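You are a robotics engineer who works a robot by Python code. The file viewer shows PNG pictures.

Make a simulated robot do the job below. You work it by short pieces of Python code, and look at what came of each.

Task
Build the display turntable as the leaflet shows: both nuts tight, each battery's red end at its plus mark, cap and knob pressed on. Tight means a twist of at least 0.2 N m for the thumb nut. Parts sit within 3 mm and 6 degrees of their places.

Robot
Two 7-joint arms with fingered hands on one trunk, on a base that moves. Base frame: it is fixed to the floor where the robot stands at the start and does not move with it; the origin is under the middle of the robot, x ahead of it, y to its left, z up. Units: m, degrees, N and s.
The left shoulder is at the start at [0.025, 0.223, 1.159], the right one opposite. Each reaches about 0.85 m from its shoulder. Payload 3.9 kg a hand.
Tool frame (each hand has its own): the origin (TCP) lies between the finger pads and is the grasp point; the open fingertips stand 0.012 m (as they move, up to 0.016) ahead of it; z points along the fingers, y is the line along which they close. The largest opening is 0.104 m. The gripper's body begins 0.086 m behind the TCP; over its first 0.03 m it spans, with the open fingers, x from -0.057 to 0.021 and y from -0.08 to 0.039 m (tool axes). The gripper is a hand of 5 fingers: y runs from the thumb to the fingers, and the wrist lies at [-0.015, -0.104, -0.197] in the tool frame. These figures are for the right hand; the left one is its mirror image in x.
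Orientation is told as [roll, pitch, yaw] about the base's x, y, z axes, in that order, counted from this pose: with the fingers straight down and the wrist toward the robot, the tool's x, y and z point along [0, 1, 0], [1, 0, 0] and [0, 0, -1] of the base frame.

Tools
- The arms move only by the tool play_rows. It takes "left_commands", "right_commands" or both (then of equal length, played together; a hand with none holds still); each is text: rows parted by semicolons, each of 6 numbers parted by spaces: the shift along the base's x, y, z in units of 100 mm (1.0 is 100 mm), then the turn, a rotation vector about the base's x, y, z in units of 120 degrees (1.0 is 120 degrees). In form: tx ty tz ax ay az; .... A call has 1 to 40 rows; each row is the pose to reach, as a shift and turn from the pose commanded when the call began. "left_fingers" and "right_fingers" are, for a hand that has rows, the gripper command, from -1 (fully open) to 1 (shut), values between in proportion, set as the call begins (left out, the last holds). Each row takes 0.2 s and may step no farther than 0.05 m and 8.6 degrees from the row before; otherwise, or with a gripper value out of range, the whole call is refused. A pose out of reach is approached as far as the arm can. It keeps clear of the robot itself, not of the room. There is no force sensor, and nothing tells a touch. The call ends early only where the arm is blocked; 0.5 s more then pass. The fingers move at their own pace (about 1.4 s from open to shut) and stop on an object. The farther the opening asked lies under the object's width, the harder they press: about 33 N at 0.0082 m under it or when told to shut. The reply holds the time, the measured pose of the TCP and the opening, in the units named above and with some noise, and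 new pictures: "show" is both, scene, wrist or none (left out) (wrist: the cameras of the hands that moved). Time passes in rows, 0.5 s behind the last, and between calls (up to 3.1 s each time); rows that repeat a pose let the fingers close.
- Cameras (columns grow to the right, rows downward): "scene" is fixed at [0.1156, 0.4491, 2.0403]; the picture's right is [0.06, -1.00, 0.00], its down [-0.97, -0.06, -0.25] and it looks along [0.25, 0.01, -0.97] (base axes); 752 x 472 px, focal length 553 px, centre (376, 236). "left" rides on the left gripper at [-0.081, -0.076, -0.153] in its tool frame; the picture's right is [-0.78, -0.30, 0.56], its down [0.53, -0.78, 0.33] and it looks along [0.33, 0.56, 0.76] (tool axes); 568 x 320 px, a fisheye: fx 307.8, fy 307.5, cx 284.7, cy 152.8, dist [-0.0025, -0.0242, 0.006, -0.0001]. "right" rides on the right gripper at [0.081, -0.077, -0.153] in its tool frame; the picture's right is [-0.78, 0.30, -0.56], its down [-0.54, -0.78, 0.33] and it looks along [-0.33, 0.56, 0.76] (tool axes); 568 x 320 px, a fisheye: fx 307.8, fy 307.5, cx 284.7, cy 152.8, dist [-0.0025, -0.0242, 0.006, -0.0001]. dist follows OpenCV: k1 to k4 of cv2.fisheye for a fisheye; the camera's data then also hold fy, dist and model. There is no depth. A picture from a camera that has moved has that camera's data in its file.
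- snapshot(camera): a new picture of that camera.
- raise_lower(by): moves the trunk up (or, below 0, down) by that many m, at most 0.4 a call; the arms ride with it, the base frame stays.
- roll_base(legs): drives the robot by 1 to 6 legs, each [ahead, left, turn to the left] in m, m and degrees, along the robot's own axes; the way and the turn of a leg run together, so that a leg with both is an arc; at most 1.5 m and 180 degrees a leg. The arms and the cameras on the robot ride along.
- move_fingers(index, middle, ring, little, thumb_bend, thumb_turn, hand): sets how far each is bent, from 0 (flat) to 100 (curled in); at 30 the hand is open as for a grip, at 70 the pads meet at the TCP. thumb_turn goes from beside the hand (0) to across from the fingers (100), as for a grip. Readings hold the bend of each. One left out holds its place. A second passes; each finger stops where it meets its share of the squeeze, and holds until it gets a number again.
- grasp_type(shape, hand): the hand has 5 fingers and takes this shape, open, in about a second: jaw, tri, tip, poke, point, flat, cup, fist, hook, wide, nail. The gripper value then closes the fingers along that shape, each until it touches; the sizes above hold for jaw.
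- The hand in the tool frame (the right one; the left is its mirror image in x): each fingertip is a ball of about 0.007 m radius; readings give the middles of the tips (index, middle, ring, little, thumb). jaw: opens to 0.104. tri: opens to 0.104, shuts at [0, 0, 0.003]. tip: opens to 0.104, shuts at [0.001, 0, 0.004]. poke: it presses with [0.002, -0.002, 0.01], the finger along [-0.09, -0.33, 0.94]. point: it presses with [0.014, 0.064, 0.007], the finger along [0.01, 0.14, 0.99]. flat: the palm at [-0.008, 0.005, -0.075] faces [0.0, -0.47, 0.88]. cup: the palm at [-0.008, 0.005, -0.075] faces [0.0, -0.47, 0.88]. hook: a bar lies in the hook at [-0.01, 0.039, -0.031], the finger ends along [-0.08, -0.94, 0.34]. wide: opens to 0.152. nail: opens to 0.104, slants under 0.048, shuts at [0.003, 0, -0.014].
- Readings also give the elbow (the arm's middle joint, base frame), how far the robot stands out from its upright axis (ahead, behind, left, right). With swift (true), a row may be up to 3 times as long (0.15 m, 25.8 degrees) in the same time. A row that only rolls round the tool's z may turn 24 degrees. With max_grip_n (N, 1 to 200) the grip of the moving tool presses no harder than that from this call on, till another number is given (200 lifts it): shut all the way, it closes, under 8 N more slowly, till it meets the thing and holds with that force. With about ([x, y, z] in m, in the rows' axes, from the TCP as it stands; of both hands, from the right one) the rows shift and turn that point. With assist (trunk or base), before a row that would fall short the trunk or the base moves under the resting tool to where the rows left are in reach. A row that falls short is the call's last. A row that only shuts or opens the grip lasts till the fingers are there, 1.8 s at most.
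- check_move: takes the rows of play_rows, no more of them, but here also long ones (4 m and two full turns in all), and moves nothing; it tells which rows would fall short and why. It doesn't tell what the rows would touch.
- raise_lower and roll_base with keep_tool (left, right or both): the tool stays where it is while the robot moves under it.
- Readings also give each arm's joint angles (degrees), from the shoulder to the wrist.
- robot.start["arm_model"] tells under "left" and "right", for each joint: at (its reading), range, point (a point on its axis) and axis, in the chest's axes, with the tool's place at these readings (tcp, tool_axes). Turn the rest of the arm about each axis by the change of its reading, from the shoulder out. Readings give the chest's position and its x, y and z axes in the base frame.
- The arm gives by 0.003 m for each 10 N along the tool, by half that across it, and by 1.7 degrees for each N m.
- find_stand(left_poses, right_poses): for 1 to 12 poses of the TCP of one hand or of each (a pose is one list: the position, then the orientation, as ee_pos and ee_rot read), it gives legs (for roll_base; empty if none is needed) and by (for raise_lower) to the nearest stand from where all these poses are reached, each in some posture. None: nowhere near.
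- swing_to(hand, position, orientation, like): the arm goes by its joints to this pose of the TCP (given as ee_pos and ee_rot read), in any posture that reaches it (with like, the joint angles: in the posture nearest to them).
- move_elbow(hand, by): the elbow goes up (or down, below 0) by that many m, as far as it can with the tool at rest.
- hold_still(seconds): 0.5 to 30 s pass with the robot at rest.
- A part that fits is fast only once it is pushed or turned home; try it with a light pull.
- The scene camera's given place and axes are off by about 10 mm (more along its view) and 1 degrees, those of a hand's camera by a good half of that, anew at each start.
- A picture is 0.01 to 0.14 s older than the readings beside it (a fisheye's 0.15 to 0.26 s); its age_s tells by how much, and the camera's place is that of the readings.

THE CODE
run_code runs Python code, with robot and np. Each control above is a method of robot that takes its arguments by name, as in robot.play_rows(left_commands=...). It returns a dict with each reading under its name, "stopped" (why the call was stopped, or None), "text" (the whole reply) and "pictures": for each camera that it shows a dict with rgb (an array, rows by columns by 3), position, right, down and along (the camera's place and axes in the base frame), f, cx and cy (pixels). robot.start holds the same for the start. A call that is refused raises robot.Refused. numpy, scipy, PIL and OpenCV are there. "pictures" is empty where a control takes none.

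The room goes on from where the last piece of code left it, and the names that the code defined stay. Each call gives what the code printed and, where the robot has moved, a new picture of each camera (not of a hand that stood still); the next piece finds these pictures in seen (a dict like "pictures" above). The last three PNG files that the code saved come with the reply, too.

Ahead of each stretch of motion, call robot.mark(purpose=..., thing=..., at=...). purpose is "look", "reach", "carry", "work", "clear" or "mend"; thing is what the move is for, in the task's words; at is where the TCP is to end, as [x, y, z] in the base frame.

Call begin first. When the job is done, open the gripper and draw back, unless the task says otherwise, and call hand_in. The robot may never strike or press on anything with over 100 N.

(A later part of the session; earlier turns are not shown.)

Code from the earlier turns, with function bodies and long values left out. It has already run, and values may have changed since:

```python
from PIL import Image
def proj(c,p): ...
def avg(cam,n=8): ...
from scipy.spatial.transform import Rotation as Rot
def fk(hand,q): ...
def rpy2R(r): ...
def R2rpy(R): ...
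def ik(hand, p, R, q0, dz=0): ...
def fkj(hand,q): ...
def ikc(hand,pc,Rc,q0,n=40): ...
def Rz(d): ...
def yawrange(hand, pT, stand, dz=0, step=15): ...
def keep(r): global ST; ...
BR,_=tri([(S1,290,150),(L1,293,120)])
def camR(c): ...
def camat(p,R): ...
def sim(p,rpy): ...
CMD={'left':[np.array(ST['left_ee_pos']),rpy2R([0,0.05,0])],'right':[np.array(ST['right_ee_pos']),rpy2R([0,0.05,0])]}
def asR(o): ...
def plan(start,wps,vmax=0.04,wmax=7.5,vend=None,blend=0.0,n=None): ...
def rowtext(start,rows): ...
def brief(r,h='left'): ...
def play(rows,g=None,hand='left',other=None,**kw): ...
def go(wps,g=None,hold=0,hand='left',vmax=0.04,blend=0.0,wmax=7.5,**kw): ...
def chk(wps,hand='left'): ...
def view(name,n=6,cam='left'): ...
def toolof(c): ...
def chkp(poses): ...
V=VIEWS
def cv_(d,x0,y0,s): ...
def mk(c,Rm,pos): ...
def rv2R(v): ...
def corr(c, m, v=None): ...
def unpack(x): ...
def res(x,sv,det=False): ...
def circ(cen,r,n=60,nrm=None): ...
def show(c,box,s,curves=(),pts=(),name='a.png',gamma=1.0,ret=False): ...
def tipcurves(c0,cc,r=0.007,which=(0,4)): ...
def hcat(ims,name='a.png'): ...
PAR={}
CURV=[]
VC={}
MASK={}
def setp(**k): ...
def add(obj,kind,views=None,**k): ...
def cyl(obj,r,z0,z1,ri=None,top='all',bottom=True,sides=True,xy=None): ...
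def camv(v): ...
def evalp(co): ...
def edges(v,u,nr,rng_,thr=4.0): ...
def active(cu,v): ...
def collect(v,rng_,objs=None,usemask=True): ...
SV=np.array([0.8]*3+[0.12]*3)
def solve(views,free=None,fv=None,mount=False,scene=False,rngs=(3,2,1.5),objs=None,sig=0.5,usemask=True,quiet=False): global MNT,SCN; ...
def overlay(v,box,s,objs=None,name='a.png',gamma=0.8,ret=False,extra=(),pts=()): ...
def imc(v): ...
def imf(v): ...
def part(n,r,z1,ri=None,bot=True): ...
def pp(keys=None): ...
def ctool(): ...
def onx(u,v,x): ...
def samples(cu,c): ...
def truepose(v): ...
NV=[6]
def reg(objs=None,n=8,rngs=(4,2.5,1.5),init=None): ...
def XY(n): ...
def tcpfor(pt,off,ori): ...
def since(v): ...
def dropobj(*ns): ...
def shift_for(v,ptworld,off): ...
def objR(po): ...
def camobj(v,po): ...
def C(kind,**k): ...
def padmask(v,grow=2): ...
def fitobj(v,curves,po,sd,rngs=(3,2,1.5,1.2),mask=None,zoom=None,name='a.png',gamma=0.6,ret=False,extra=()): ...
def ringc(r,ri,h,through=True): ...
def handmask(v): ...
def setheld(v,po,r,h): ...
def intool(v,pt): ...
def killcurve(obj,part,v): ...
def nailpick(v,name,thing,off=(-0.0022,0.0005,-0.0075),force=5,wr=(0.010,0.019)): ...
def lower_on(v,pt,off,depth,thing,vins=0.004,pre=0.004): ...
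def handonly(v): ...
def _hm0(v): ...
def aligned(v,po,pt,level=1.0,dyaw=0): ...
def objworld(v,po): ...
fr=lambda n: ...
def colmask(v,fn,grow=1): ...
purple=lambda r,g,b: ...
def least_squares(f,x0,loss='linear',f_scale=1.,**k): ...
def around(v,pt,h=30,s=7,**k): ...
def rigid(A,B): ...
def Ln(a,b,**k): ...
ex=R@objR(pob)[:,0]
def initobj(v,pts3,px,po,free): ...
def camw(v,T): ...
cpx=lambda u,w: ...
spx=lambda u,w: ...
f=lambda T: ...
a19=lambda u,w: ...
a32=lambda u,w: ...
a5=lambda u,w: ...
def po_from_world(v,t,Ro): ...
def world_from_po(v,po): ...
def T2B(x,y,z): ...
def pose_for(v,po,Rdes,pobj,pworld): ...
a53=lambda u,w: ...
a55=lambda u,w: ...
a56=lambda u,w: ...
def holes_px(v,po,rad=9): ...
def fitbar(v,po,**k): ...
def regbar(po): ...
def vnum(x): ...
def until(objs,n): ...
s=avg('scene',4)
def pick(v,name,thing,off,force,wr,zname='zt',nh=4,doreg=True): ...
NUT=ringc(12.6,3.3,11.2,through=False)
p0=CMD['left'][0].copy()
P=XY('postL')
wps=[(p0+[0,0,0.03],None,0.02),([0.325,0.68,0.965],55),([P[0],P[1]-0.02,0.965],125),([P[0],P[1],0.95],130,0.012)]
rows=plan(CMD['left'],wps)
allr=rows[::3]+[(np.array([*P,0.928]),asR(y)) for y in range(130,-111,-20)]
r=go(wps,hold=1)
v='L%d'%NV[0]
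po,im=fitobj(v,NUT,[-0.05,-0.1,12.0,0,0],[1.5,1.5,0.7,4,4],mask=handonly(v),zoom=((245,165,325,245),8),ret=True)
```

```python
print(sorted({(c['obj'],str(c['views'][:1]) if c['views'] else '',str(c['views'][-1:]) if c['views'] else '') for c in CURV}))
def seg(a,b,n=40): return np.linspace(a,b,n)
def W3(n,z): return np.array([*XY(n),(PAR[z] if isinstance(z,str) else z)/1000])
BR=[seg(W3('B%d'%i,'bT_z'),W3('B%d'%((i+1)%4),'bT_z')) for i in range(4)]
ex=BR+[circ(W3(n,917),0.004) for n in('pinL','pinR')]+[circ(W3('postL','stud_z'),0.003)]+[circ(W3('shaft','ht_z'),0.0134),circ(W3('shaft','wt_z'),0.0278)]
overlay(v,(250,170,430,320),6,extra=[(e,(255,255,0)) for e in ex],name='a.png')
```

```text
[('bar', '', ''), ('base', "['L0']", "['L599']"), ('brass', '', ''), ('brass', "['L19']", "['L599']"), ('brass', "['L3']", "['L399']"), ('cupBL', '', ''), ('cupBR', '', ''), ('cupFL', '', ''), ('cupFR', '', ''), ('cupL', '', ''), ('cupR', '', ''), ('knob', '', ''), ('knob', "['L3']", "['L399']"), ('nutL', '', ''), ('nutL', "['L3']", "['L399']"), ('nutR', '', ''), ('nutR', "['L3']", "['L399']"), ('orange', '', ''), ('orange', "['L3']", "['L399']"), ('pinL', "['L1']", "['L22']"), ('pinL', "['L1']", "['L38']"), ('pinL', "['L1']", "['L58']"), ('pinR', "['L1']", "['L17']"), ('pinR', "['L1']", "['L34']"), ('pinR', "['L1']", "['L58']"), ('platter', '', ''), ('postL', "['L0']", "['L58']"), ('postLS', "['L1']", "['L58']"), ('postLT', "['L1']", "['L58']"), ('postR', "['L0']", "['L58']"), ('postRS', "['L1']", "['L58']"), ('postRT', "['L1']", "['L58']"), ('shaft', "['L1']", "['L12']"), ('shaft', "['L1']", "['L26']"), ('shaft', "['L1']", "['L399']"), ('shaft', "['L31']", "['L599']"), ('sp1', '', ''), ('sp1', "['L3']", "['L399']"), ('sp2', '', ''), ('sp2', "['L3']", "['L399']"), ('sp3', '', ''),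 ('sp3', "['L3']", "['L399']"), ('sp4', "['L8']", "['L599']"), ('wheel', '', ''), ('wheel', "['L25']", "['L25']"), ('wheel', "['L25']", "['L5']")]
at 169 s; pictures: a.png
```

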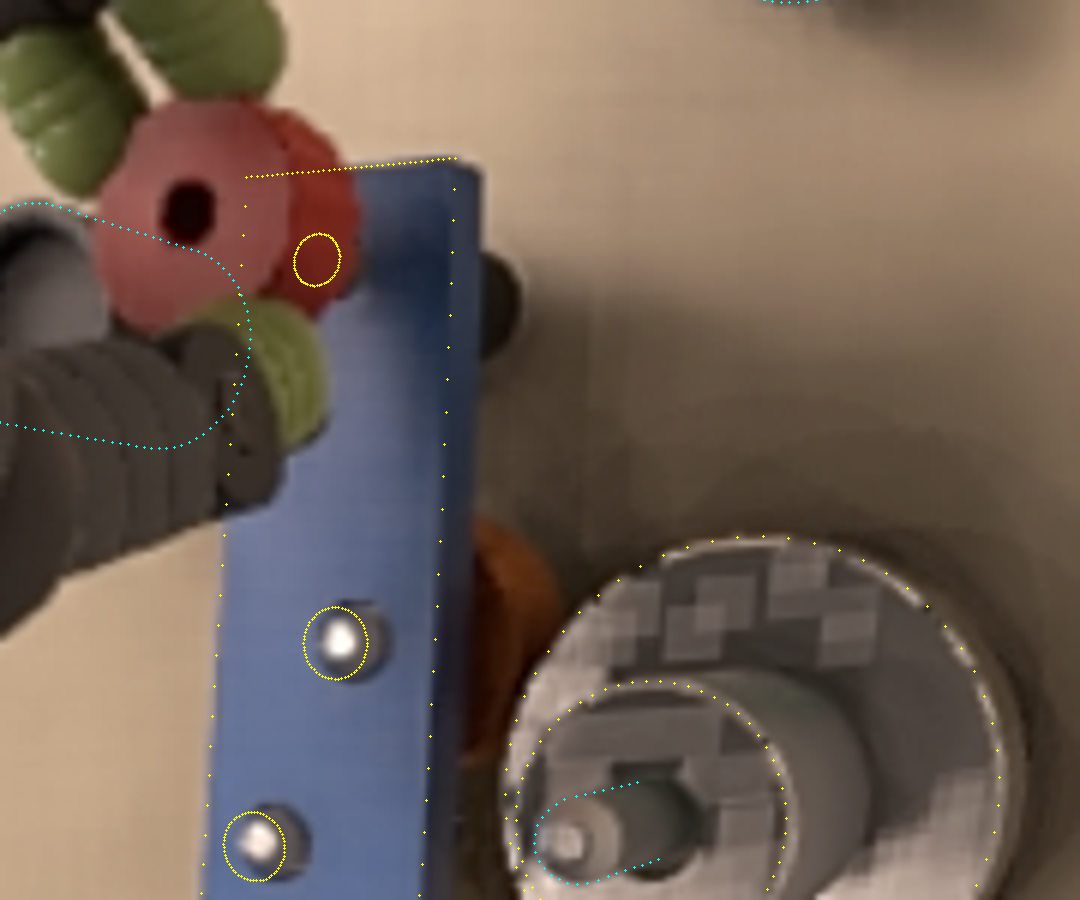

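```python
for i in range(4):
    a,b='B%d'%i,'B%d'%((i+1)%4)
    add('bridge','line',views=since('L67'),a=(a+'_x',a+'_y','bT_z'),b=(b+'_x',b+'_y','bT_z'),w=0.5,sr=0.7)
setp(whr=27.8,hubr=13.4)
add('wheel2','circle',views=since('L67'),x='shaft_x',y='shaft_y',z='wt_z',r='whr',part='far',w=0.5,sr=0.7)
poN=np.array([-0.3,-0.1,12.0,0,0])
def regheld(po,r,h,rngs=(4,2.5,1.5),init=None):
    v='L%d'%NV[0]; NV[0]+=1; view(v,8); VC[v]=np.zeros(6) if init is None else np.array(init,float)
    setheld(v,po,r,h); MASK[v]=handmask(v)|handonly(v); solve([v],free=[],rngs=rngs)
    p,R=truepose(v); print(v,'VC',VC[v].round(2),'true',(p*1000).round(1),R2rpy(R).round(2),'true-CMD',((p-CMD['left'][0])*1000).round(1))
    return v
solve([v],free=[],rngs=(2,1.5))
stL=W3('postL','stud_z')
d=shift_for(v,stL+[0,0,0.003],poN[:3]/1000); print(d)
p0=CMD['left'][0].copy()
r=go([(p0+[d[0],d[1],d[2]*0.6],None,0.008),(p0+d,None,0.004)],hold=1)
v=regheld(poN,12.6,11.2,init=VC[v]); print('stud in tool',intool(v,stL))
po,im=fitobj(v,NUT,poN,[1.5,1.5,0.5,2,2],mask=handonly(v),zoom=((245,165,325,245),8),ret=True)
hcat([im,overlay(v,(250,170,410,320),640/150,ret=True)])
```

```text
{'L67': (441, 0.19)}
[-0.0033 -0.0002 -0.015 ]
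t 170.6 left pos [0.342, 0.8548, 0.9344] rot [0.0, -0.3, 129.9] err mm [ 0.1 -1.8 -0.6] deg [ 0.2  0.2 -0.1] w 0.0181 | stopped: None
   q [39.6, 67.3, -39.2, 78.0, 43.4, -113.0, 126.8] elbow [0.097, 0.7581, 1.1448] chest [-0.0441, 0.2381, 1.2417] bend [64.0, 65.0, 100.0, 100.0, 62.0, 100.0]
{'L68': (423, 0.15)}
L68 VC [0.34 1.65 1.19 0.06 0.   0.1 ] true [342.9 856.2 933.7] [ -0.07  -0.24 129.99] true-CMD [ 1.  -0.4 -1.3]
stud in tool [-2.1291 -1.0822 14.9728]
fit [-1.35 -0.8  11.21  2.09 -1.6 ] sd [0.19 0.23 0.34 0.68 0.56] n 117 med 0.29
at 171 s; pictures: scene, left, a.png
```

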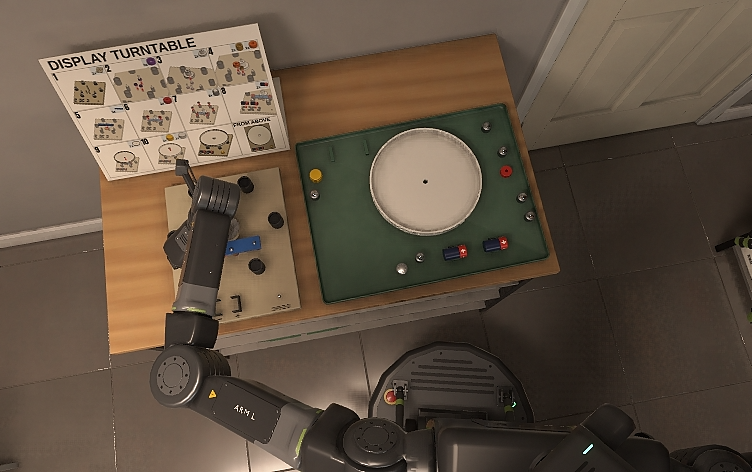

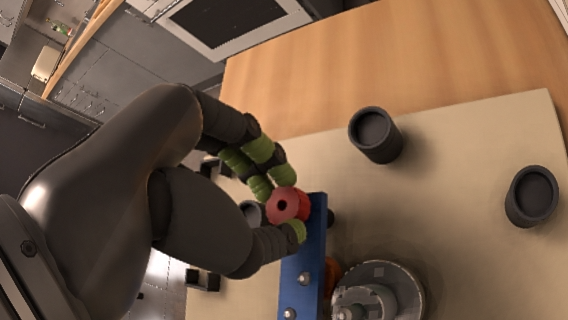

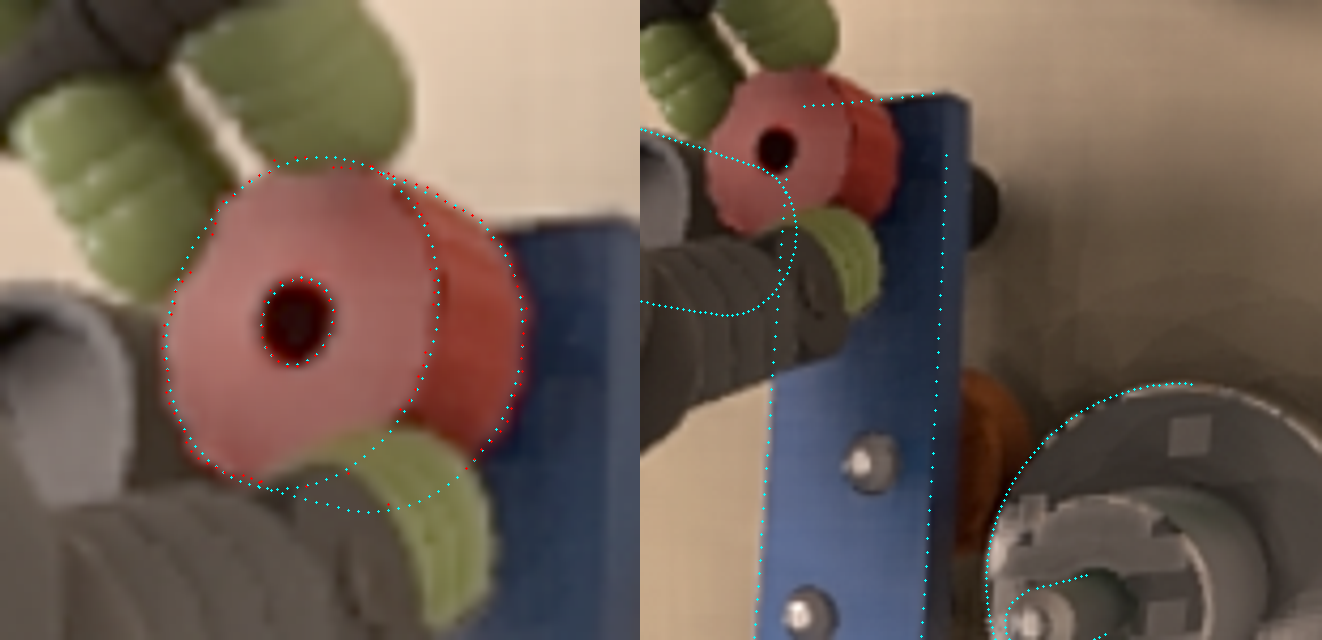

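```python
poN=np.array([-0.8,-0.35,12.0,0,0])
d=shift_for(v,stL,poN[:3]/1000); print(d)
p0=CMD['left'][0].copy()
r=go([(p0+[d[0],d[1],d[2]*0.4],None,0.002),(p0+d-[0,0,0.003],None,0.003)],hold=1); print(r['left_fingertips'])
v=regheld(poN,12.6,11.2,init=VC[v]); print('stud in tool',intool(v,stL))
po,im=fitobj(v,NUT,poN,[1.5,1.5,0.5,2,2],mask=handonly(v),zoom=((245,165,325,245),8),ret=True); print(objworld(v,po))
hcat([im,overlay(v,(250,170,410,320),640/150,ret=True)])
```

```text
[ 0.0015  0.0003 -0.003 ]
t 171.9 left pos [0.3437, 0.856, 0.9312] rot [-0.1, -0.3, 130.0] err mm [ 0.3 -0.9  2.2] deg [ 0.3  0.1 -0. ] w 0.0167 | stopped: None
   q [39.8, 66.6, -39.4, 76.8, 42.8, -112.4, 126.6] elbow [0.0971, 0.7553, 1.1431] chest [-0.0447, 0.2374, 1.2419] bend [64.0, 65.0, 100.0, 100.0, 63.0, 100.0]
[[-0.0078, 0.0142, 0.0039], [0.0092, 0.0123, 0.0043], [0.0248, -0.0044, -0.065], [0.037, -0.0048, -0.0696], [-0.0002, -0.0177, 0.0022]]
{'L69': (423, 0.17)}
L69 VC [ 0.82  1.02 -0.51  0.05  0.    0.12] true [345.3 856.4 929.9] [ -0.1   -0.24 130.06] true-CMD [ 1.9 -0.6  0.8]
stud in tool [-0.1741  0.3809 11.1433]
fit [-1.11 -0.57 10.92  1.53 -0.63] sd [0.2  0.23 0.33 0.69 0.56] n 121 med 0.32
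(array([346.5303, 856.6766, 918.9394]), array([-1.3888,  0.5212]))
at 172 s; pictures: scene, left, a.png
```

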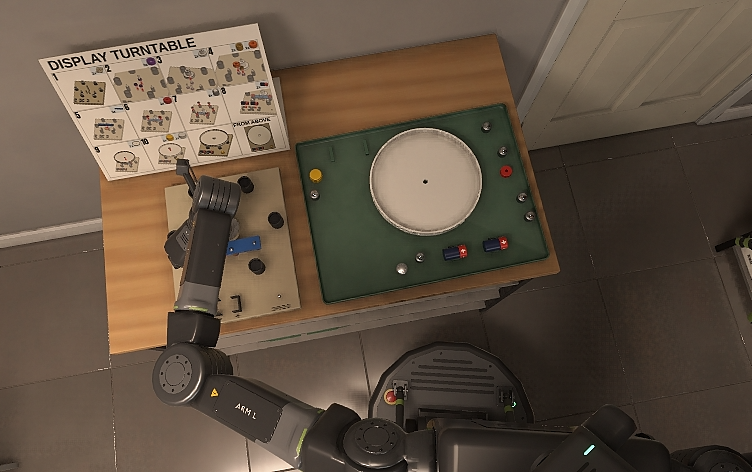

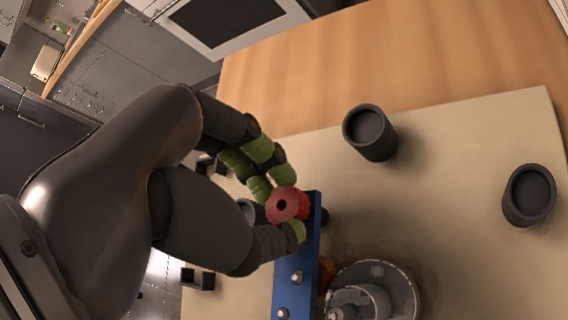

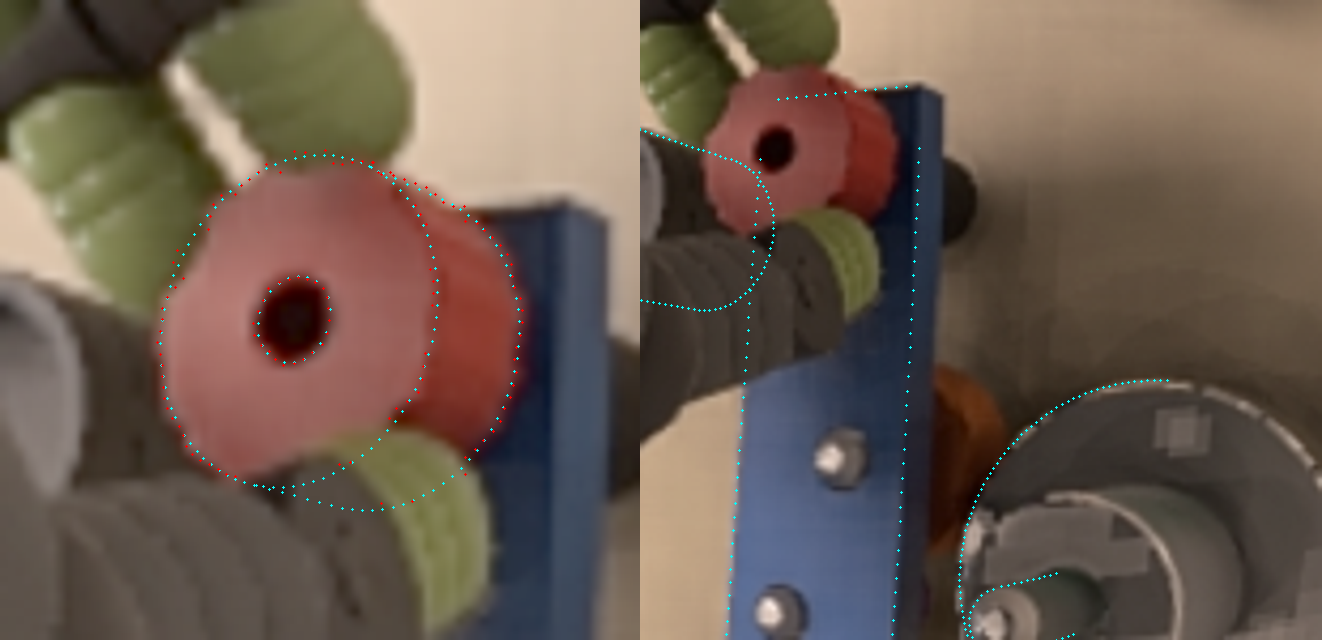

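```python
for k in sorted([k for k in V if k[0]=='L' and k in VC],key=vnum):
    if 'cmd' not in V[k] or vnum(k)<10: continue
    p,R=truepose(k); c=V[k]['cmd']; st=V[k]['st']
    if p[1]>0.7: print(k,(c[0]*1000).round(0),R2rpy(c[1]).round(0),'true-CMD',((p-c[0])*1000).round(1),'read-CMD',((np.array(st['left_ee_pos'])-c[0])*1000).round(1),'true-read',((p-np.array(st['left_ee_pos']))*1000).round(1))
```

```text
L11 [405. 817. 949.] [ 0.  0. 14.] true-CMD [-0.8 -0.9  0.5] read-CMD [-0.4 -1.3  2.6] true-read [-0.3  0.4 -2.1]
L12 [404. 816. 931.] [ 0.  0. 14.] true-CMD [-0.7 -0.4  0.5] read-CMD [ 0.1 -1.   0.8] true-read [-0.8  0.6 -0.3]
L13 [404. 816. 931.] [ 0.  0. 14.] true-CMD [-0.7  0.3 -1.1] read-CMD [-0.4 -0.8  0.3] true-read [-0.3  1.1 -1.4]
L16 [355. 794. 918.] [ 0.  0. 45.] true-CMD [-1.  -0.2  0.7] read-CMD [-0.6  0.7  2. ] true-read [-0.3 -0.9 -1.3]
L17 [354. 794. 901.] [ 0.  0. 45.] true-CMD [-0.4  0.1 -0.9] read-CMD [-0.7  0.1  0.5] true-read [ 0.3  0.  -1.4]
L18 [354. 794. 901.] [ 0.  0. 45.] true-CMD [ 0.1 -1.1 -1.3] read-CMD [-0.6 -1.1 -0.3] true-read [ 0.7  0.  -1. ]
L21 [358. 820. 918.] [ 0.  0. 35.] true-CMD [-2.4 -1.2  0.6] read-CMD [-1.5 -0.1  0.7] true-read [-0.9 -1.1 -0. ]
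L22 [361. 819. 900.] [ 0.  0. 35.] true-CMD [-0.5  0.2 -0.1] read-CMD [-1.9 -0.9  0.7] true-read [ 1.4  1.1 -0.8]
L23 [361. 819. 900.] [ 0.  0. 35.] true-CMD [ 0.6  0.4 -1. ] read-CMD [1.2 0.8 0.9] true-read [-0.5 -0.4 -1.9]
L27 [404. 815. 983.] [  0.   0. -25.] true-CMD [ 0.  -0.5 -0.7] read-CMD [ 0.6 -0.4  0.1] true-read [-0.5 -0.1 -0.8]
L28 [404. 814. 949.] [ -2.  -1. -25.] true-CMD [-1.  -0.6  1.5] read-CMD [-1.2 -1.4  0.5] true-read [0.2 0.8 1.1]
L29 [405. 814. 916.] [ -2.  -2. -25.] true-CMD [-1.7 -0.5  2.4] read-CMD [-1.1 -2.7  3.5] true-read [-0.5  2.2 -1. ]
L30 [405. 814. 916.] [ -2.  -2. -25.] true-CMD [-1.9  0.6 -0.5] read-CMD [-1.5 -0.6 -0.5] true-read [-0.4  1.3  0. ]
L31 [470. 710. 975.] [0. 0. 0.] true-CMD [-0.5 -1.1 -0.7] read-CMD [ 0.1 -0.5 -0.6] true-read [-0.6 -0.6 -0.1]
L34 [359. 790. 936.] [ 0.  0. 47.] true-CMD [-0.6 -0.5  0.8] read-CMD [ 1.5 -1.2  2.2] true-read [-2.1  0.8 -1.4]
L35 [359. 791. 912.] [ 0.  0. 47.] true-CMD [-0.  -0.8 -0. ] read-CMD [-1.3 -0.2 -0. ] true-read [ 1.3 -0.5  0. ]
L36 [359. 791. 912.] [ 0.  0. 47.] true-CMD [ 0.1 -0.6 -0.3] read-CMD [-1.4 -0.3  0.5] true-read [ 1.6 -0.3 -0.7]
L39 [361. 815. 937.] [ 0.  0. 44.] true-CMD [-0.8 -0.9  0.5] read-CMD [-0.6 -1.6  1.6] true-read [-0.2  0.7 -1. ]
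L40 [361. 816. 908.] [ 0.  0. 44.] true-CMD [-0.3 -1.5  1.3] read-CMD [-0.9  0.   0.8] true-read [ 0.6 -1.6  0.5]
L41 [361. 816. 908.] [ 0.  0. 44.] true-CMD [ 0.1 -0.9 -0.1] read-CMD [-0.7  0.1  1.1] true-read [ 0.8 -1.  -1.3]
L59 [353. 835. 930.] [-2.  0. 16.] true-CMD [-2.2 -0.6 -2. ] read-CMD [-0.5 -0.6 -1.1] true-read [-1.7  0.  -0.9]
L60 [353. 835. 927.] [-2. -0. 15.] true-CMD [-0.5 -0.3 -0.5] read-CMD [ 0.3 -1.6  0.1] true-read [-0.7  1.3 -0.6]
L61 [352. 835. 926.] [-2. -0. 15.] true-CMD [ 0.1 -0.8 -0.3] read-CMD [-0.1 -0.5  0.3] true-read [ 0.2 -0.3 -0.6]
L62 [351. 835. 922.] [-2. -0. 15.] true-CMD [-0.6 -0.6  0.4] read-CMD [ 0.2 -0.1  0.6] true-read [-0.8 -0.4 -0.2]
L63 [352. 835. 912.] [-3. -0. 15.] true-CMD [ 0.2 -0.9 -0.4] read-CMD [ 0.4 -1.1  0.1] true-read [-0.1  0.2 -0.5]
L64 [352. 835. 912.] [-3. -0. 15.] true-CMD [-0.6 -0.7 -0.9] read-CMD [ 0.4 -0.5  0.1] true-read [-0.9 -0.1 -0.9]
L67 [345. 857. 950.] [  0.   0. 130.] true-CMD [ 3.   0.  -1.3] read-CMD [ 1.2 -0.8 -0.6] true-read [ 1.8  0.8 -0.7]
L68 [342. 857. 935.] [  0.   0. 130.] true-CMD [ 1.  -0.4 -1.3] read-CMD [ 0.1 -1.8 -0.6] true-read [ 0.9  1.4 -0.7]
L69 [343. 857. 929.] [  0.   0. 130.] true-CMD [ 1.9 -0.6  0.8] read-CMD [ 0.3 -0.9  2.2] true-read [ 1.6  0.4 -1.3]
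at 172 s; pictures: none, as the robot has not moved
```

```python
def bias(yaw): return np.array([0.55,0.3,0])/1000+Rz(yaw)@np.array([-1.3,-0.6,0])/1000
def curyaw(): return R2rpy(CMD['left'][1])[2]
def twistrows(c,y0,y1,z0,z1,off,step=8.0):
    n=int(np.ceil(abs(y1-y0)/step))+1
    # eased ends
    w=np.ones(n); w[0]=w[-1]=0.5; s=np.cumsum(w)/w.sum()
    pos=lambda y,z: np.array([c[0],c[1],z])-asR(y)@np.array([off[0],off[1],0])/1000-bias(y)
    e0=CMD['left'][0]-pos(y0,z0)
    return [(pos(y0+(y1-y0)*u,z0+(z1-z0)*u)+e0*max(0,1-(k+1)/3),asR(y0+(y1-y0)*u)) for k,u in enumerate(s)]
def nutlook(st,po0,init=None,sdz=0.8):
    v=regheld(po0,12.6,11.2,init=init); s=intool(v,st); print('stud top in tool',s.round(2))
    po,im=fitobj(v,NUT,po0,[1.5,1.5,sdz,2,2],mask=handonly(v),zoom=((245,165,325,245),8),ret=True); w=objworld(v,po); print('nut',w)
    # height if the nut sits on the stud's axis: slide along the line of sight
    c=camv(v)['position']*1000; d=w[0]-c; d/=np.linalg.norm(d); k=((st[:2]*1000-w[0][:2])@d[:2])/(d[:2]@d[:2]); q=w[0]+k*d
    print('on axis: bottom z %.2f, side miss %.2f'%(q[2],np.linalg.norm(q[:2]-st[:2]*1000)))
    hcat([im,overlay(v,(200,110,410,320),640/210,ret=True)])
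    return v,po
z=CMD['left'][0][2]
rows=twistrows(stL,130,40,z,z-0.0005,poN); print([(r[0]*1000).round(1) for r in rows[::3]])
robot.mark(purpose="work",thing="thumb nut",at=[round(stL[0],3),round(stL[1],3),0.926])
r=play(rows+[rows[-1]]); print(r['left_fingertips'])
v,po=nutlook(stL,poN)
```

```text
[array([343.1, 857. , 929. ]), array([342.9, 857.8, 928.9]), array([343.5, 858.3, 928.8]), array([344.3, 858.6, 928.6]), array([345. , 858.6, 928.5])]
t 174.8 left pos [0.344, 0.8568, 0.9313] rot [0.1, -0.2, 40.1] err mm [-1.  -1.8  2.8] deg [ 0.2 -0.1  0.1] w 0.0182 | stopped: None
   q [23.4, 99.0, -52.5, 98.6, 53.7, -38.0, 69.7] elbow [-0.0104, 0.7868, 1.2746] chest [-0.044, 0.2388, 1.2388] bend [64.0, 66.0, 100.0, 100.0, 62.0, 100.0]
[[-0.0078, 0.0142, 0.0039], [0.0092, 0.0123, 0.0043], [0.0248, -0.0044, -0.065], [0.037, -0.0048, -0.0696], [0.0004, -0.018, 0.0024]]
{'L70': (311, 0.47)}
L70 VC [ 0.93 -0.1  -1.97 -0.06 -0.13  0.26] true [345.1 856.  927.3] [ 0.05 -0.12 40.42] true-CMD [ 0.1 -2.6 -1.3]
stud top in tool [0.55 0.57 8.55]
fit [-0.4  -0.11 11.65 -0.   -2.17] sd [0.23 0.24 0.38 0.71 0.53] n 123 med 0.29
nut (array([345.3013, 855.6483, 915.6196]), array([-1.4662,  1.53  ]))
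on axis: bottom z 914.01, side miss 0.18
at 175 s; pictures: scene, left, a.png
```

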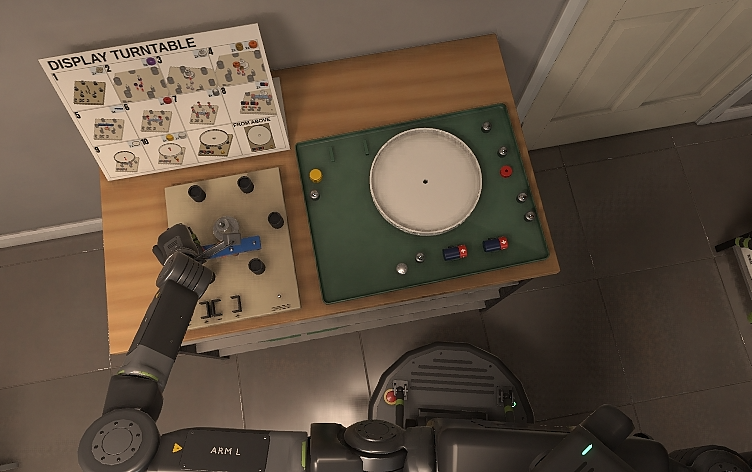

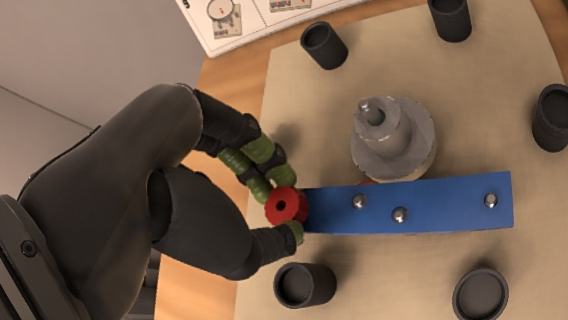

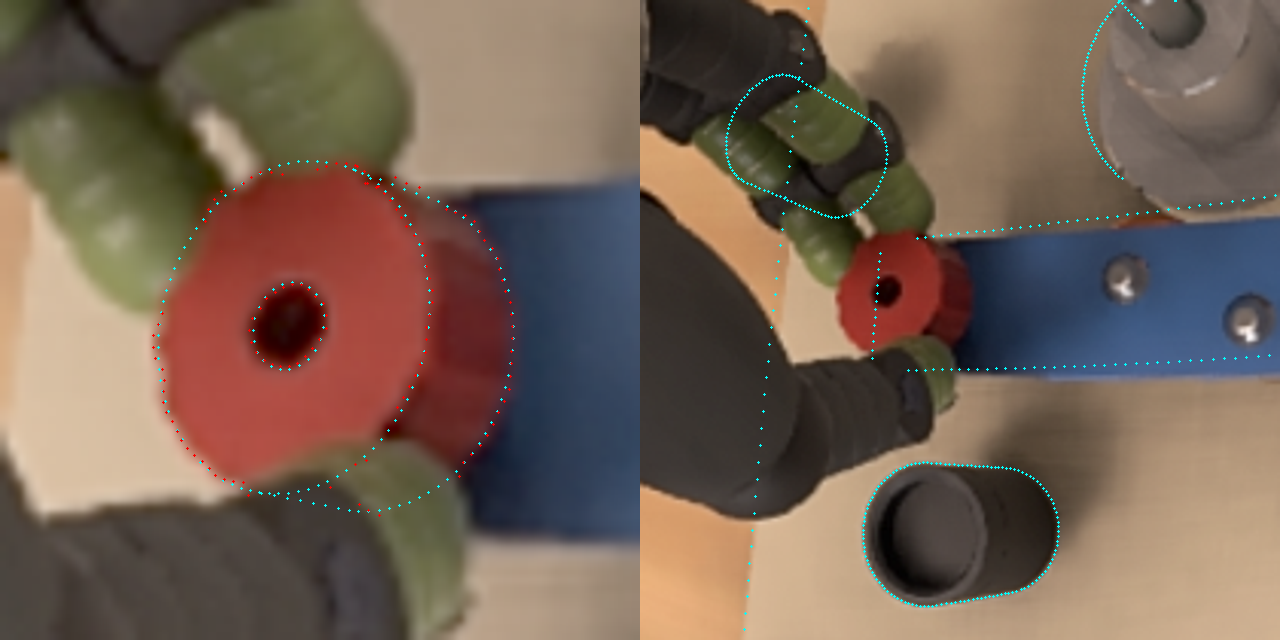

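```python
s2=avg('scene',8)
a=show(s,(150,150,320,345),4,ret=True); b=show(s2,(150,150,320,345),4,ret=True); hcat([a,b],'b.png')
import cv2
def shiftpx(a,b,u,v,h=10):
    A=cv2.cvtColor(a['rgb'],cv2.COLOR_RGB2GRAY).astype(np.float32); B=cv2.cvtColor(b['rgb'],cv2.COLOR_RGB2GRAY).astype(np.float32)
    t=A[v-h:v+h,u-h:u+h]; M=np.array([[1,0,u-h],[0,1,v-h]],np.float32)
    try: cc,M=cv2.findTransformECC(t,B,M,cv2.MOTION_TRANSLATION,(3,100,1e-5),None,1)
    except Exception as e: return None
    return np.round([M[0,2]-(u-h),M[1,2]-(v-h),cc],2)
for u,w in [(197,193),(245,185),(276,220),(256,266),(278,168),(166,188),(316,176)]: print((u,w),shiftpx(s,s2,u,w,13))
overlay(v,(180,0,568,320),3,name='a.png')
```

```text
(197, 193) [0.03 0.01 0.99]
(245, 185) [0.01 0.06 0.99]
(276, 220) [-0.04  0.03  0.98]
(256, 266) [-0.05  0.02  0.99]
(278, 168) [-0.05 -0.02  0.99]
(166, 188) [0.01 0.02 1.  ]
(316, 176) [ 0.06 -0.01  1.  ]
at 175 s; pictures: b.png, a.png
```

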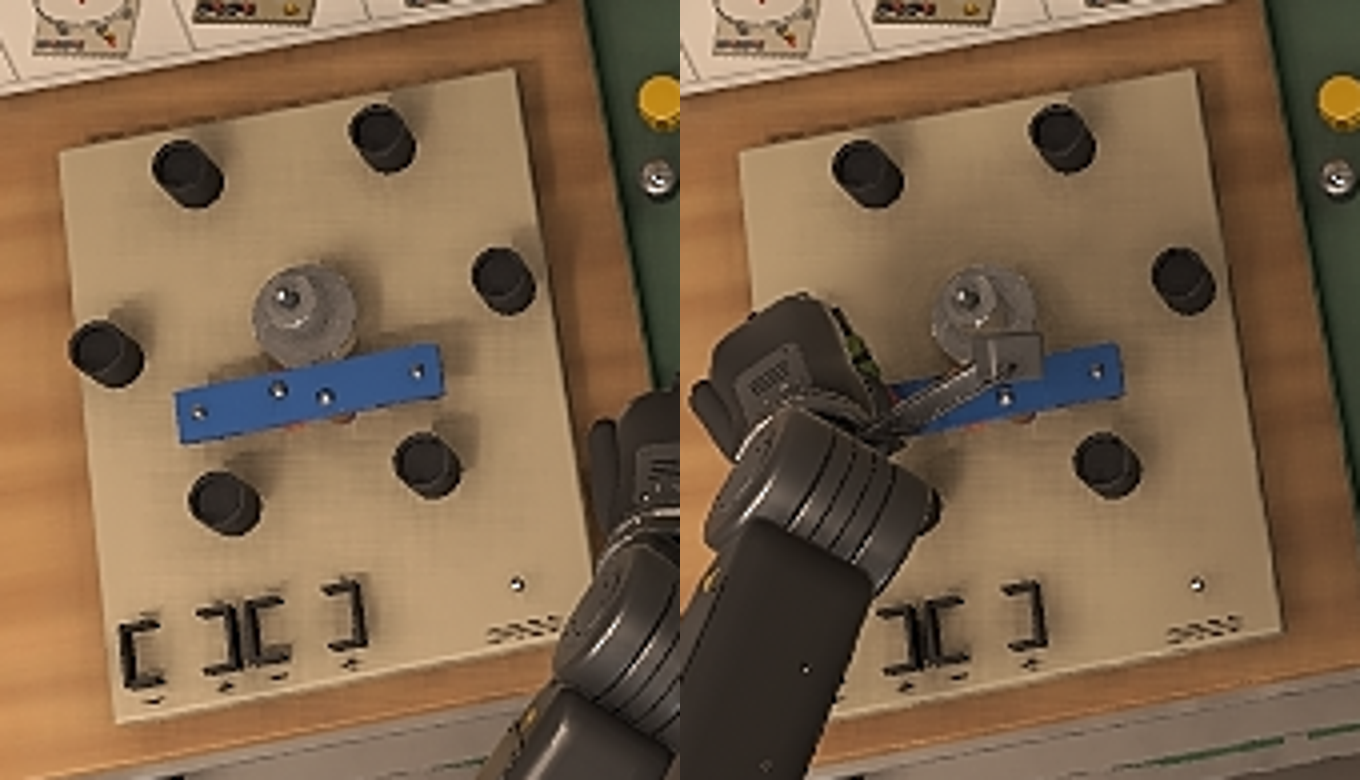

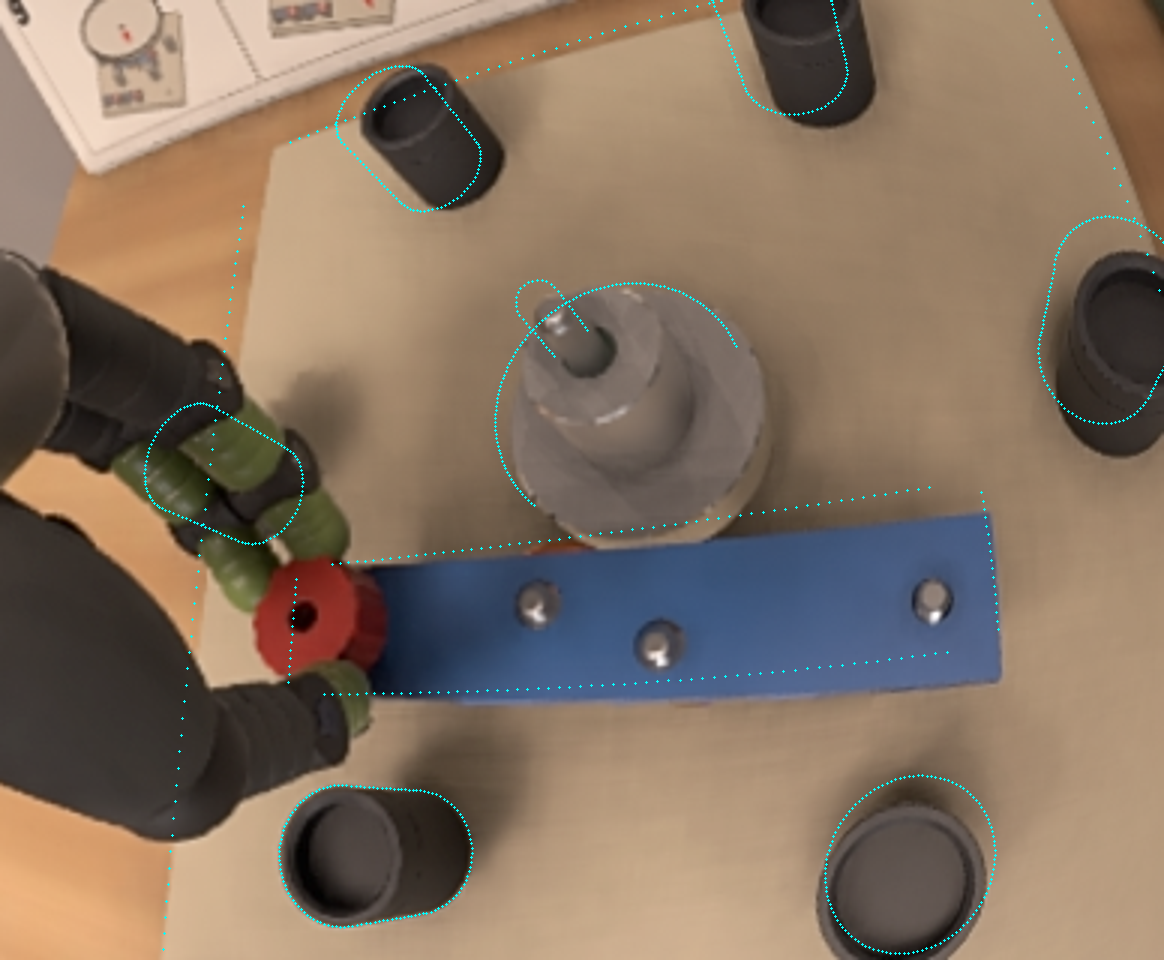

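```python
print(SV)
def rereg(v,yaws=(0,1.5,3,4.5),sign=(1,-1)):
    global SV
    S0=SV.copy(); best=None
    try:
        SV=S0.copy(); SV[5]=5.
        for y in sorted({a*b for a in yaws for b in sign}):
            VC[v]=np.array([0,0,0,0,0,y],float); solve([v],free=[],rngs=(4,2.5,1.5),quiet=True)
            D=collect(v,1.5,None,True); c=camv(v)
            e=np.concatenate([((proj(c,evalp(d['co']))-d['tg'])*d['nr']).sum(1) for d in D]); sc=(np.abs(e)<0.4).sum()
            if best is None or sc>best[0]: best=(sc,VC[v].copy(),np.median(np.abs(e)))
    finally: SV=S0
    VC[v]=best[1]; p,R=truepose(v); print(v,'score',best[0],round(best[2],2),'VC',VC[v].round(2),'true',(p*1000).round(1),R2rpy(R).round(2),'true-CMD',((p-V[v]['cmd'][0])*1000).round(1))
def nutmeas(v,st,po0,sdz=0.8):
    s=intool(v,st); print('stud top in tool',s.round(2))
    po,im=fitobj(v,NUT,po0,[1.5,1.5,sdz,2,2],mask=handonly(v),zoom=((245,165,325,245),8),ret=True); w=objworld(v,po); print('nut',w)
    c=camv(v)['position']*1000; d=w[0]-c; d/=np.linalg.norm(d); k=((st[:2]*1000-w[0][:2])@d[:2])/(d[:2]@d[:2]); q=w[0]+k*d
    print('on axis: bottom z %.2f, side miss %.2f'%(q[2],np.linalg.norm(q[:2]-st[:2]*1000)))
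    hcat([im,overlay(v,(200,110,410,320),640/210,ret=True)]); return po
rereg(v); po=nutmeas(v,stL,poN)
```

```text
[0.8  0.8  0.8  0.12 0.12 0.12]
L70 score 572 0.16 VC [ 0.82  0.66 -0.1   0.03 -0.18  2.62] true [345.  856.8 929.1] [ 0.09 -0.21 42.78] true-CMD [-0.  -1.9  0.6]
stud top in tool [-0.11  0.13 10.43]
fit [-0.4  -0.11 11.65 -0.   -2.17] sd [0.23 0.24 0.38 0.71 0.53] n 123 med 0.29
nut (array([345.2198, 856.4314, 917.494 ]), array([-1.5719,  1.378 ]))
on axis: bottom z 916.97, side miss 0.03
at 175 s; pictures: a.png
```

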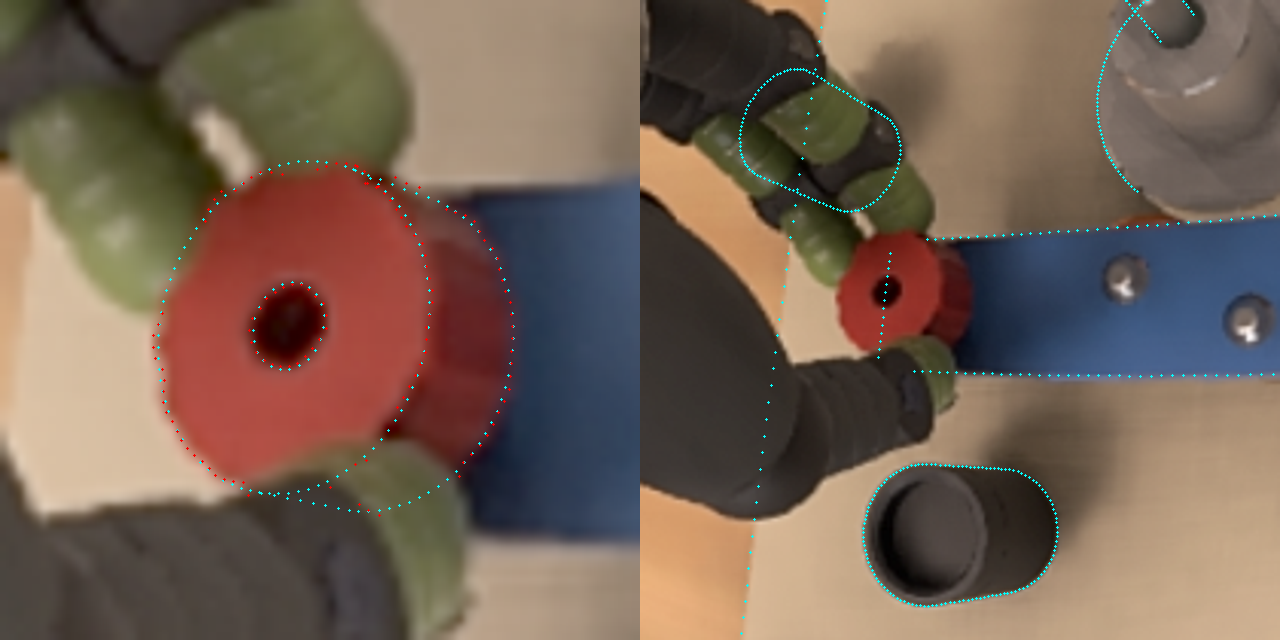

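```python
def bias(yaw): return np.array([0.4,0.2,0])/1000+Rz(yaw)@np.array([-1.2,-0.5,0])/1000
poN=np.array([-0.3,0.0,11.8,0,0])
def nutlook(st,po0):
    v='L%d'%NV[0]; NV[0]+=1; view(v,8); VC[v]=np.zeros(6); setheld(v,po0,12.6,11.2); MASK[v]=handmask(v)|handonly(v)
    rereg(v); return v,nutmeas(v,st,po0)
z=CMD['left'][0][2]
rows=twistrows(stL,40,-85,z,z-0.0007,poN)
r=play(rows+[rows[-1]]); print(r['left_fingertips'])
v,po=nutlook(stL,poN)
```

```text
t 178.6 left pos [0.3448, 0.8562, 0.9288] rot [0.3, -0.3, -85.1] err mm [-0.9  0.7  1. ] deg [-0.3 -0.3 -0.1] w 0.018 | stopped: None
   q [61.0, 64.8, -57.2, 27.0, 110.0, -103.5, -124.2] elbow [0.1378, 0.751, 1.1739] chest [-0.0434, 0.2398, 1.2395] bend [64.0, 66.0, 100.0, 100.0, 61.0, 100.0]
[[-0.0099, 0.0141, 0.0037], [0.0092, 0.0123, 0.0043], [0.0248, -0.0044, -0.065], [0.037, -0.0048, -0.0696], [0.0004, -0.0191, 0.003]]
L71 score 583 0.16 VC [0.51 1.01 1.43 0.09 0.2  1.12] true [345.8 856.6 929. ] [  0.31  -0.09 -83.85] true-CMD [0.1 1.1 1.2]
stud top in tool [-0.6  -0.29 10.3 ]
fit [-1.04 -0.71 10.81 -0.14  0.35] sd [0.2  0.24 0.36 0.73 0.54] n 120 med 0.21
nut (array([344.7123, 857.1739, 918.2016]), array([-0.6802,  0.1656]))
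on axis: bottom z 917.34, side miss 0.00
at 179 s; pictures: scene, left, a.png
```

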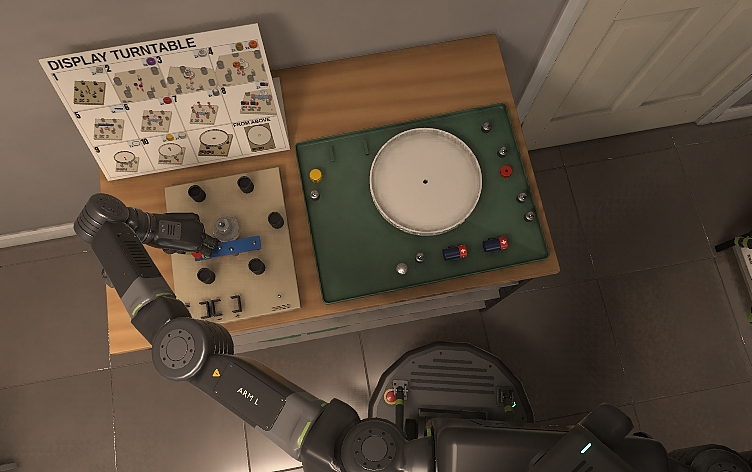

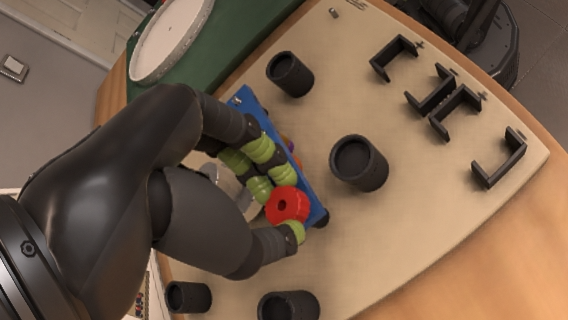

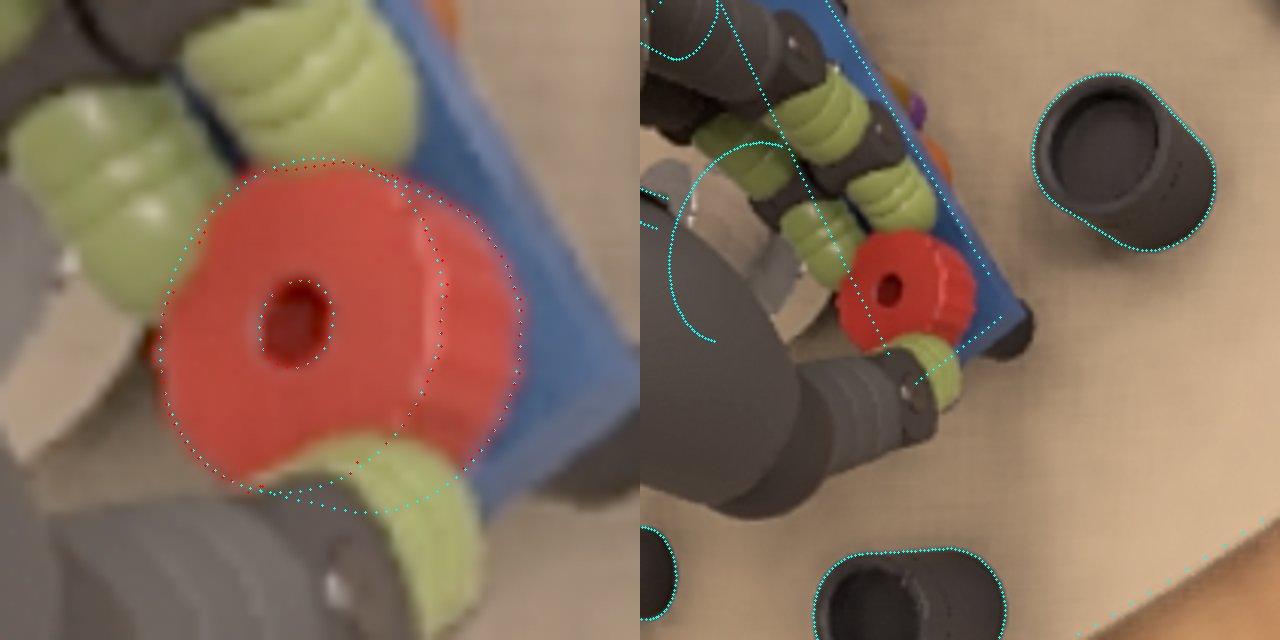

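```python
ims=[]
for k in ['L66','L67','L69','L70','L71']:
    im=V[k]['rgb'][180:232,258:316].astype(np.float32)
    g=im[...,0]*0.6+im[...,1]*0.4
    g=cv2.resize(g,None,fx=7,fy=7,interpolation=cv2.INTER_CUBIC)
    hp=g-cv2.GaussianBlur(g,(0,0),18)
    ims.append(Image.fromarray(np.clip(128+hp*6,0,255).astype(np.uint8)).convert('RGB'))
hcat(ims[:3],'a.png'); hcat(ims[2:],'b.png')
print(robot.start['arm_model']['left'])
for y1 in (150,165,180):
    ys=list(range(-85,y1,20))+[y1]
    print(y1,robot.check_move(left_commands=rowtext(CMD['left'],[(np.array([*stL[:2],0.929]),asR(y)) for y in ys]))['text'].split('\n')[0][:200])
```

```text
{'at': [30.85, 89.16, 14.44, 123.56, 92.27, -94.98, 33.47], 'range': [[-66.0, 170.0], [-23.0, 147.0], [-147.0, 147.0], [2.0, 144.0], [-164.0, 164.0], [-115.0, 115.0], [-172.0, 172.0]], 'point': [[0.0396, 0.1514, 0.0009], [0.0396, 0.2209, 0.001], [0.0403, 0.3192, 0.0], [0.056, 0.5485, 0.0117], [0.1203, 0.5119, 0.0773], [0.2399, 0.3986, 0.2003], [0.2752, 0.3988, 0.1582]], 'axis': [[0.0001, -1.0, -0.0019], [0.8583, -0.0009, 0.5131], [-0.0074, -0.9999, 0.0107], [0.7109, -0.0127, -0.7032], [-0.582, 0.5508, -0.5983], [-0.4228, -0.8334, -0.3559], [-0.6416, -0.0021, 0.7671]], 'slides': [False, False, False, False, False, False, False], 'tcp': [0.3542, 0.3842, 0.0086], 'tool_axes': [[-0.0003, 1.0, 0.0026], [0.9987, 0.0001, 0.0507], [0.0507, 0.0026, -0.9987]]}
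150 left hand would fall short: row 10, 11, 12, 13 (row 10: the arm is stretched; short by 0.001 m and 169.0 degrees; another posture of the arm reaches the last pose; with assist the robot looks for a pl
165 left hand would fall short: row 10, 11, 12, 13, 14 (row 10: the arm is stretched; short by 0.001 m and 169.0 degrees; another posture of the arm reaches the last pose; with assist the robot looks for 
180 left hand would fall short: row 10, 11, 12, 13, 14, 15 (row 10: the arm is stretched; short by 0.001 m and 169.0 degrees; another posture of the arm reaches the last pose; with assist the robot looks
at 179 s; pictures: scene, a.png, b.png
```

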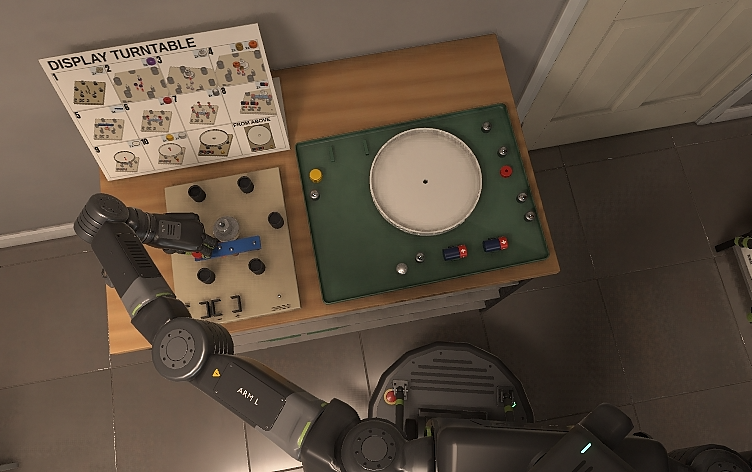

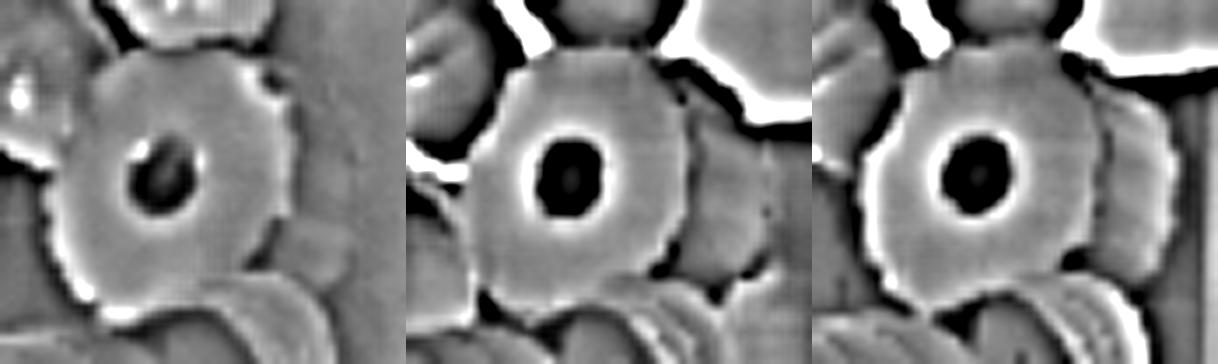

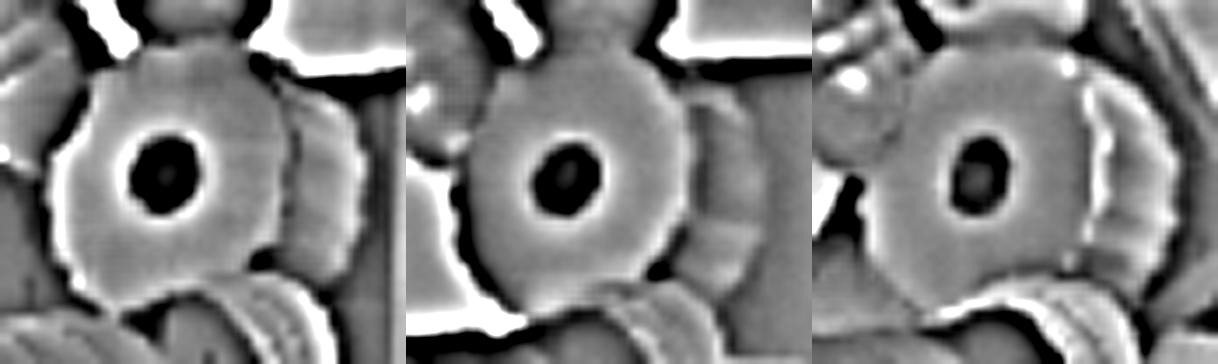

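```python
def rowtext(start,rows):
    out=[]; prev=np.zeros(3)
    for p,R in rows:
        rv=Rot.from_matrix(R@start[1].T).as_rotvec(); a=np.linalg.norm(rv)
        if a>1e-6:
            alt=rv/a*(a-2*np.pi)
            if np.linalg.norm(alt-prev)<np.linalg.norm(rv-prev): rv=alt
        prev=rv
        out.append(' '.join('%.5f'%x for x in np.r_[(np.asarray(p)-start[0])*10,np.degrees(rv)/120]))
    return '; '.join(out)
for y1 in (130,150,165,180):
    ys=list(range(-85,y1,20))+[y1]
    print(y1,robot.check_move(left_commands=rowtext(CMD['left'],[(np.array([*stL[:2],0.929]),asR(y)) for y in ys]))['text'].split('\n')[0][:200])
```

```text
130 every row is in reach
150 every row is in reach
165 every row is in reach
180 every row is in reach
at 179 s; pictures: scene
```

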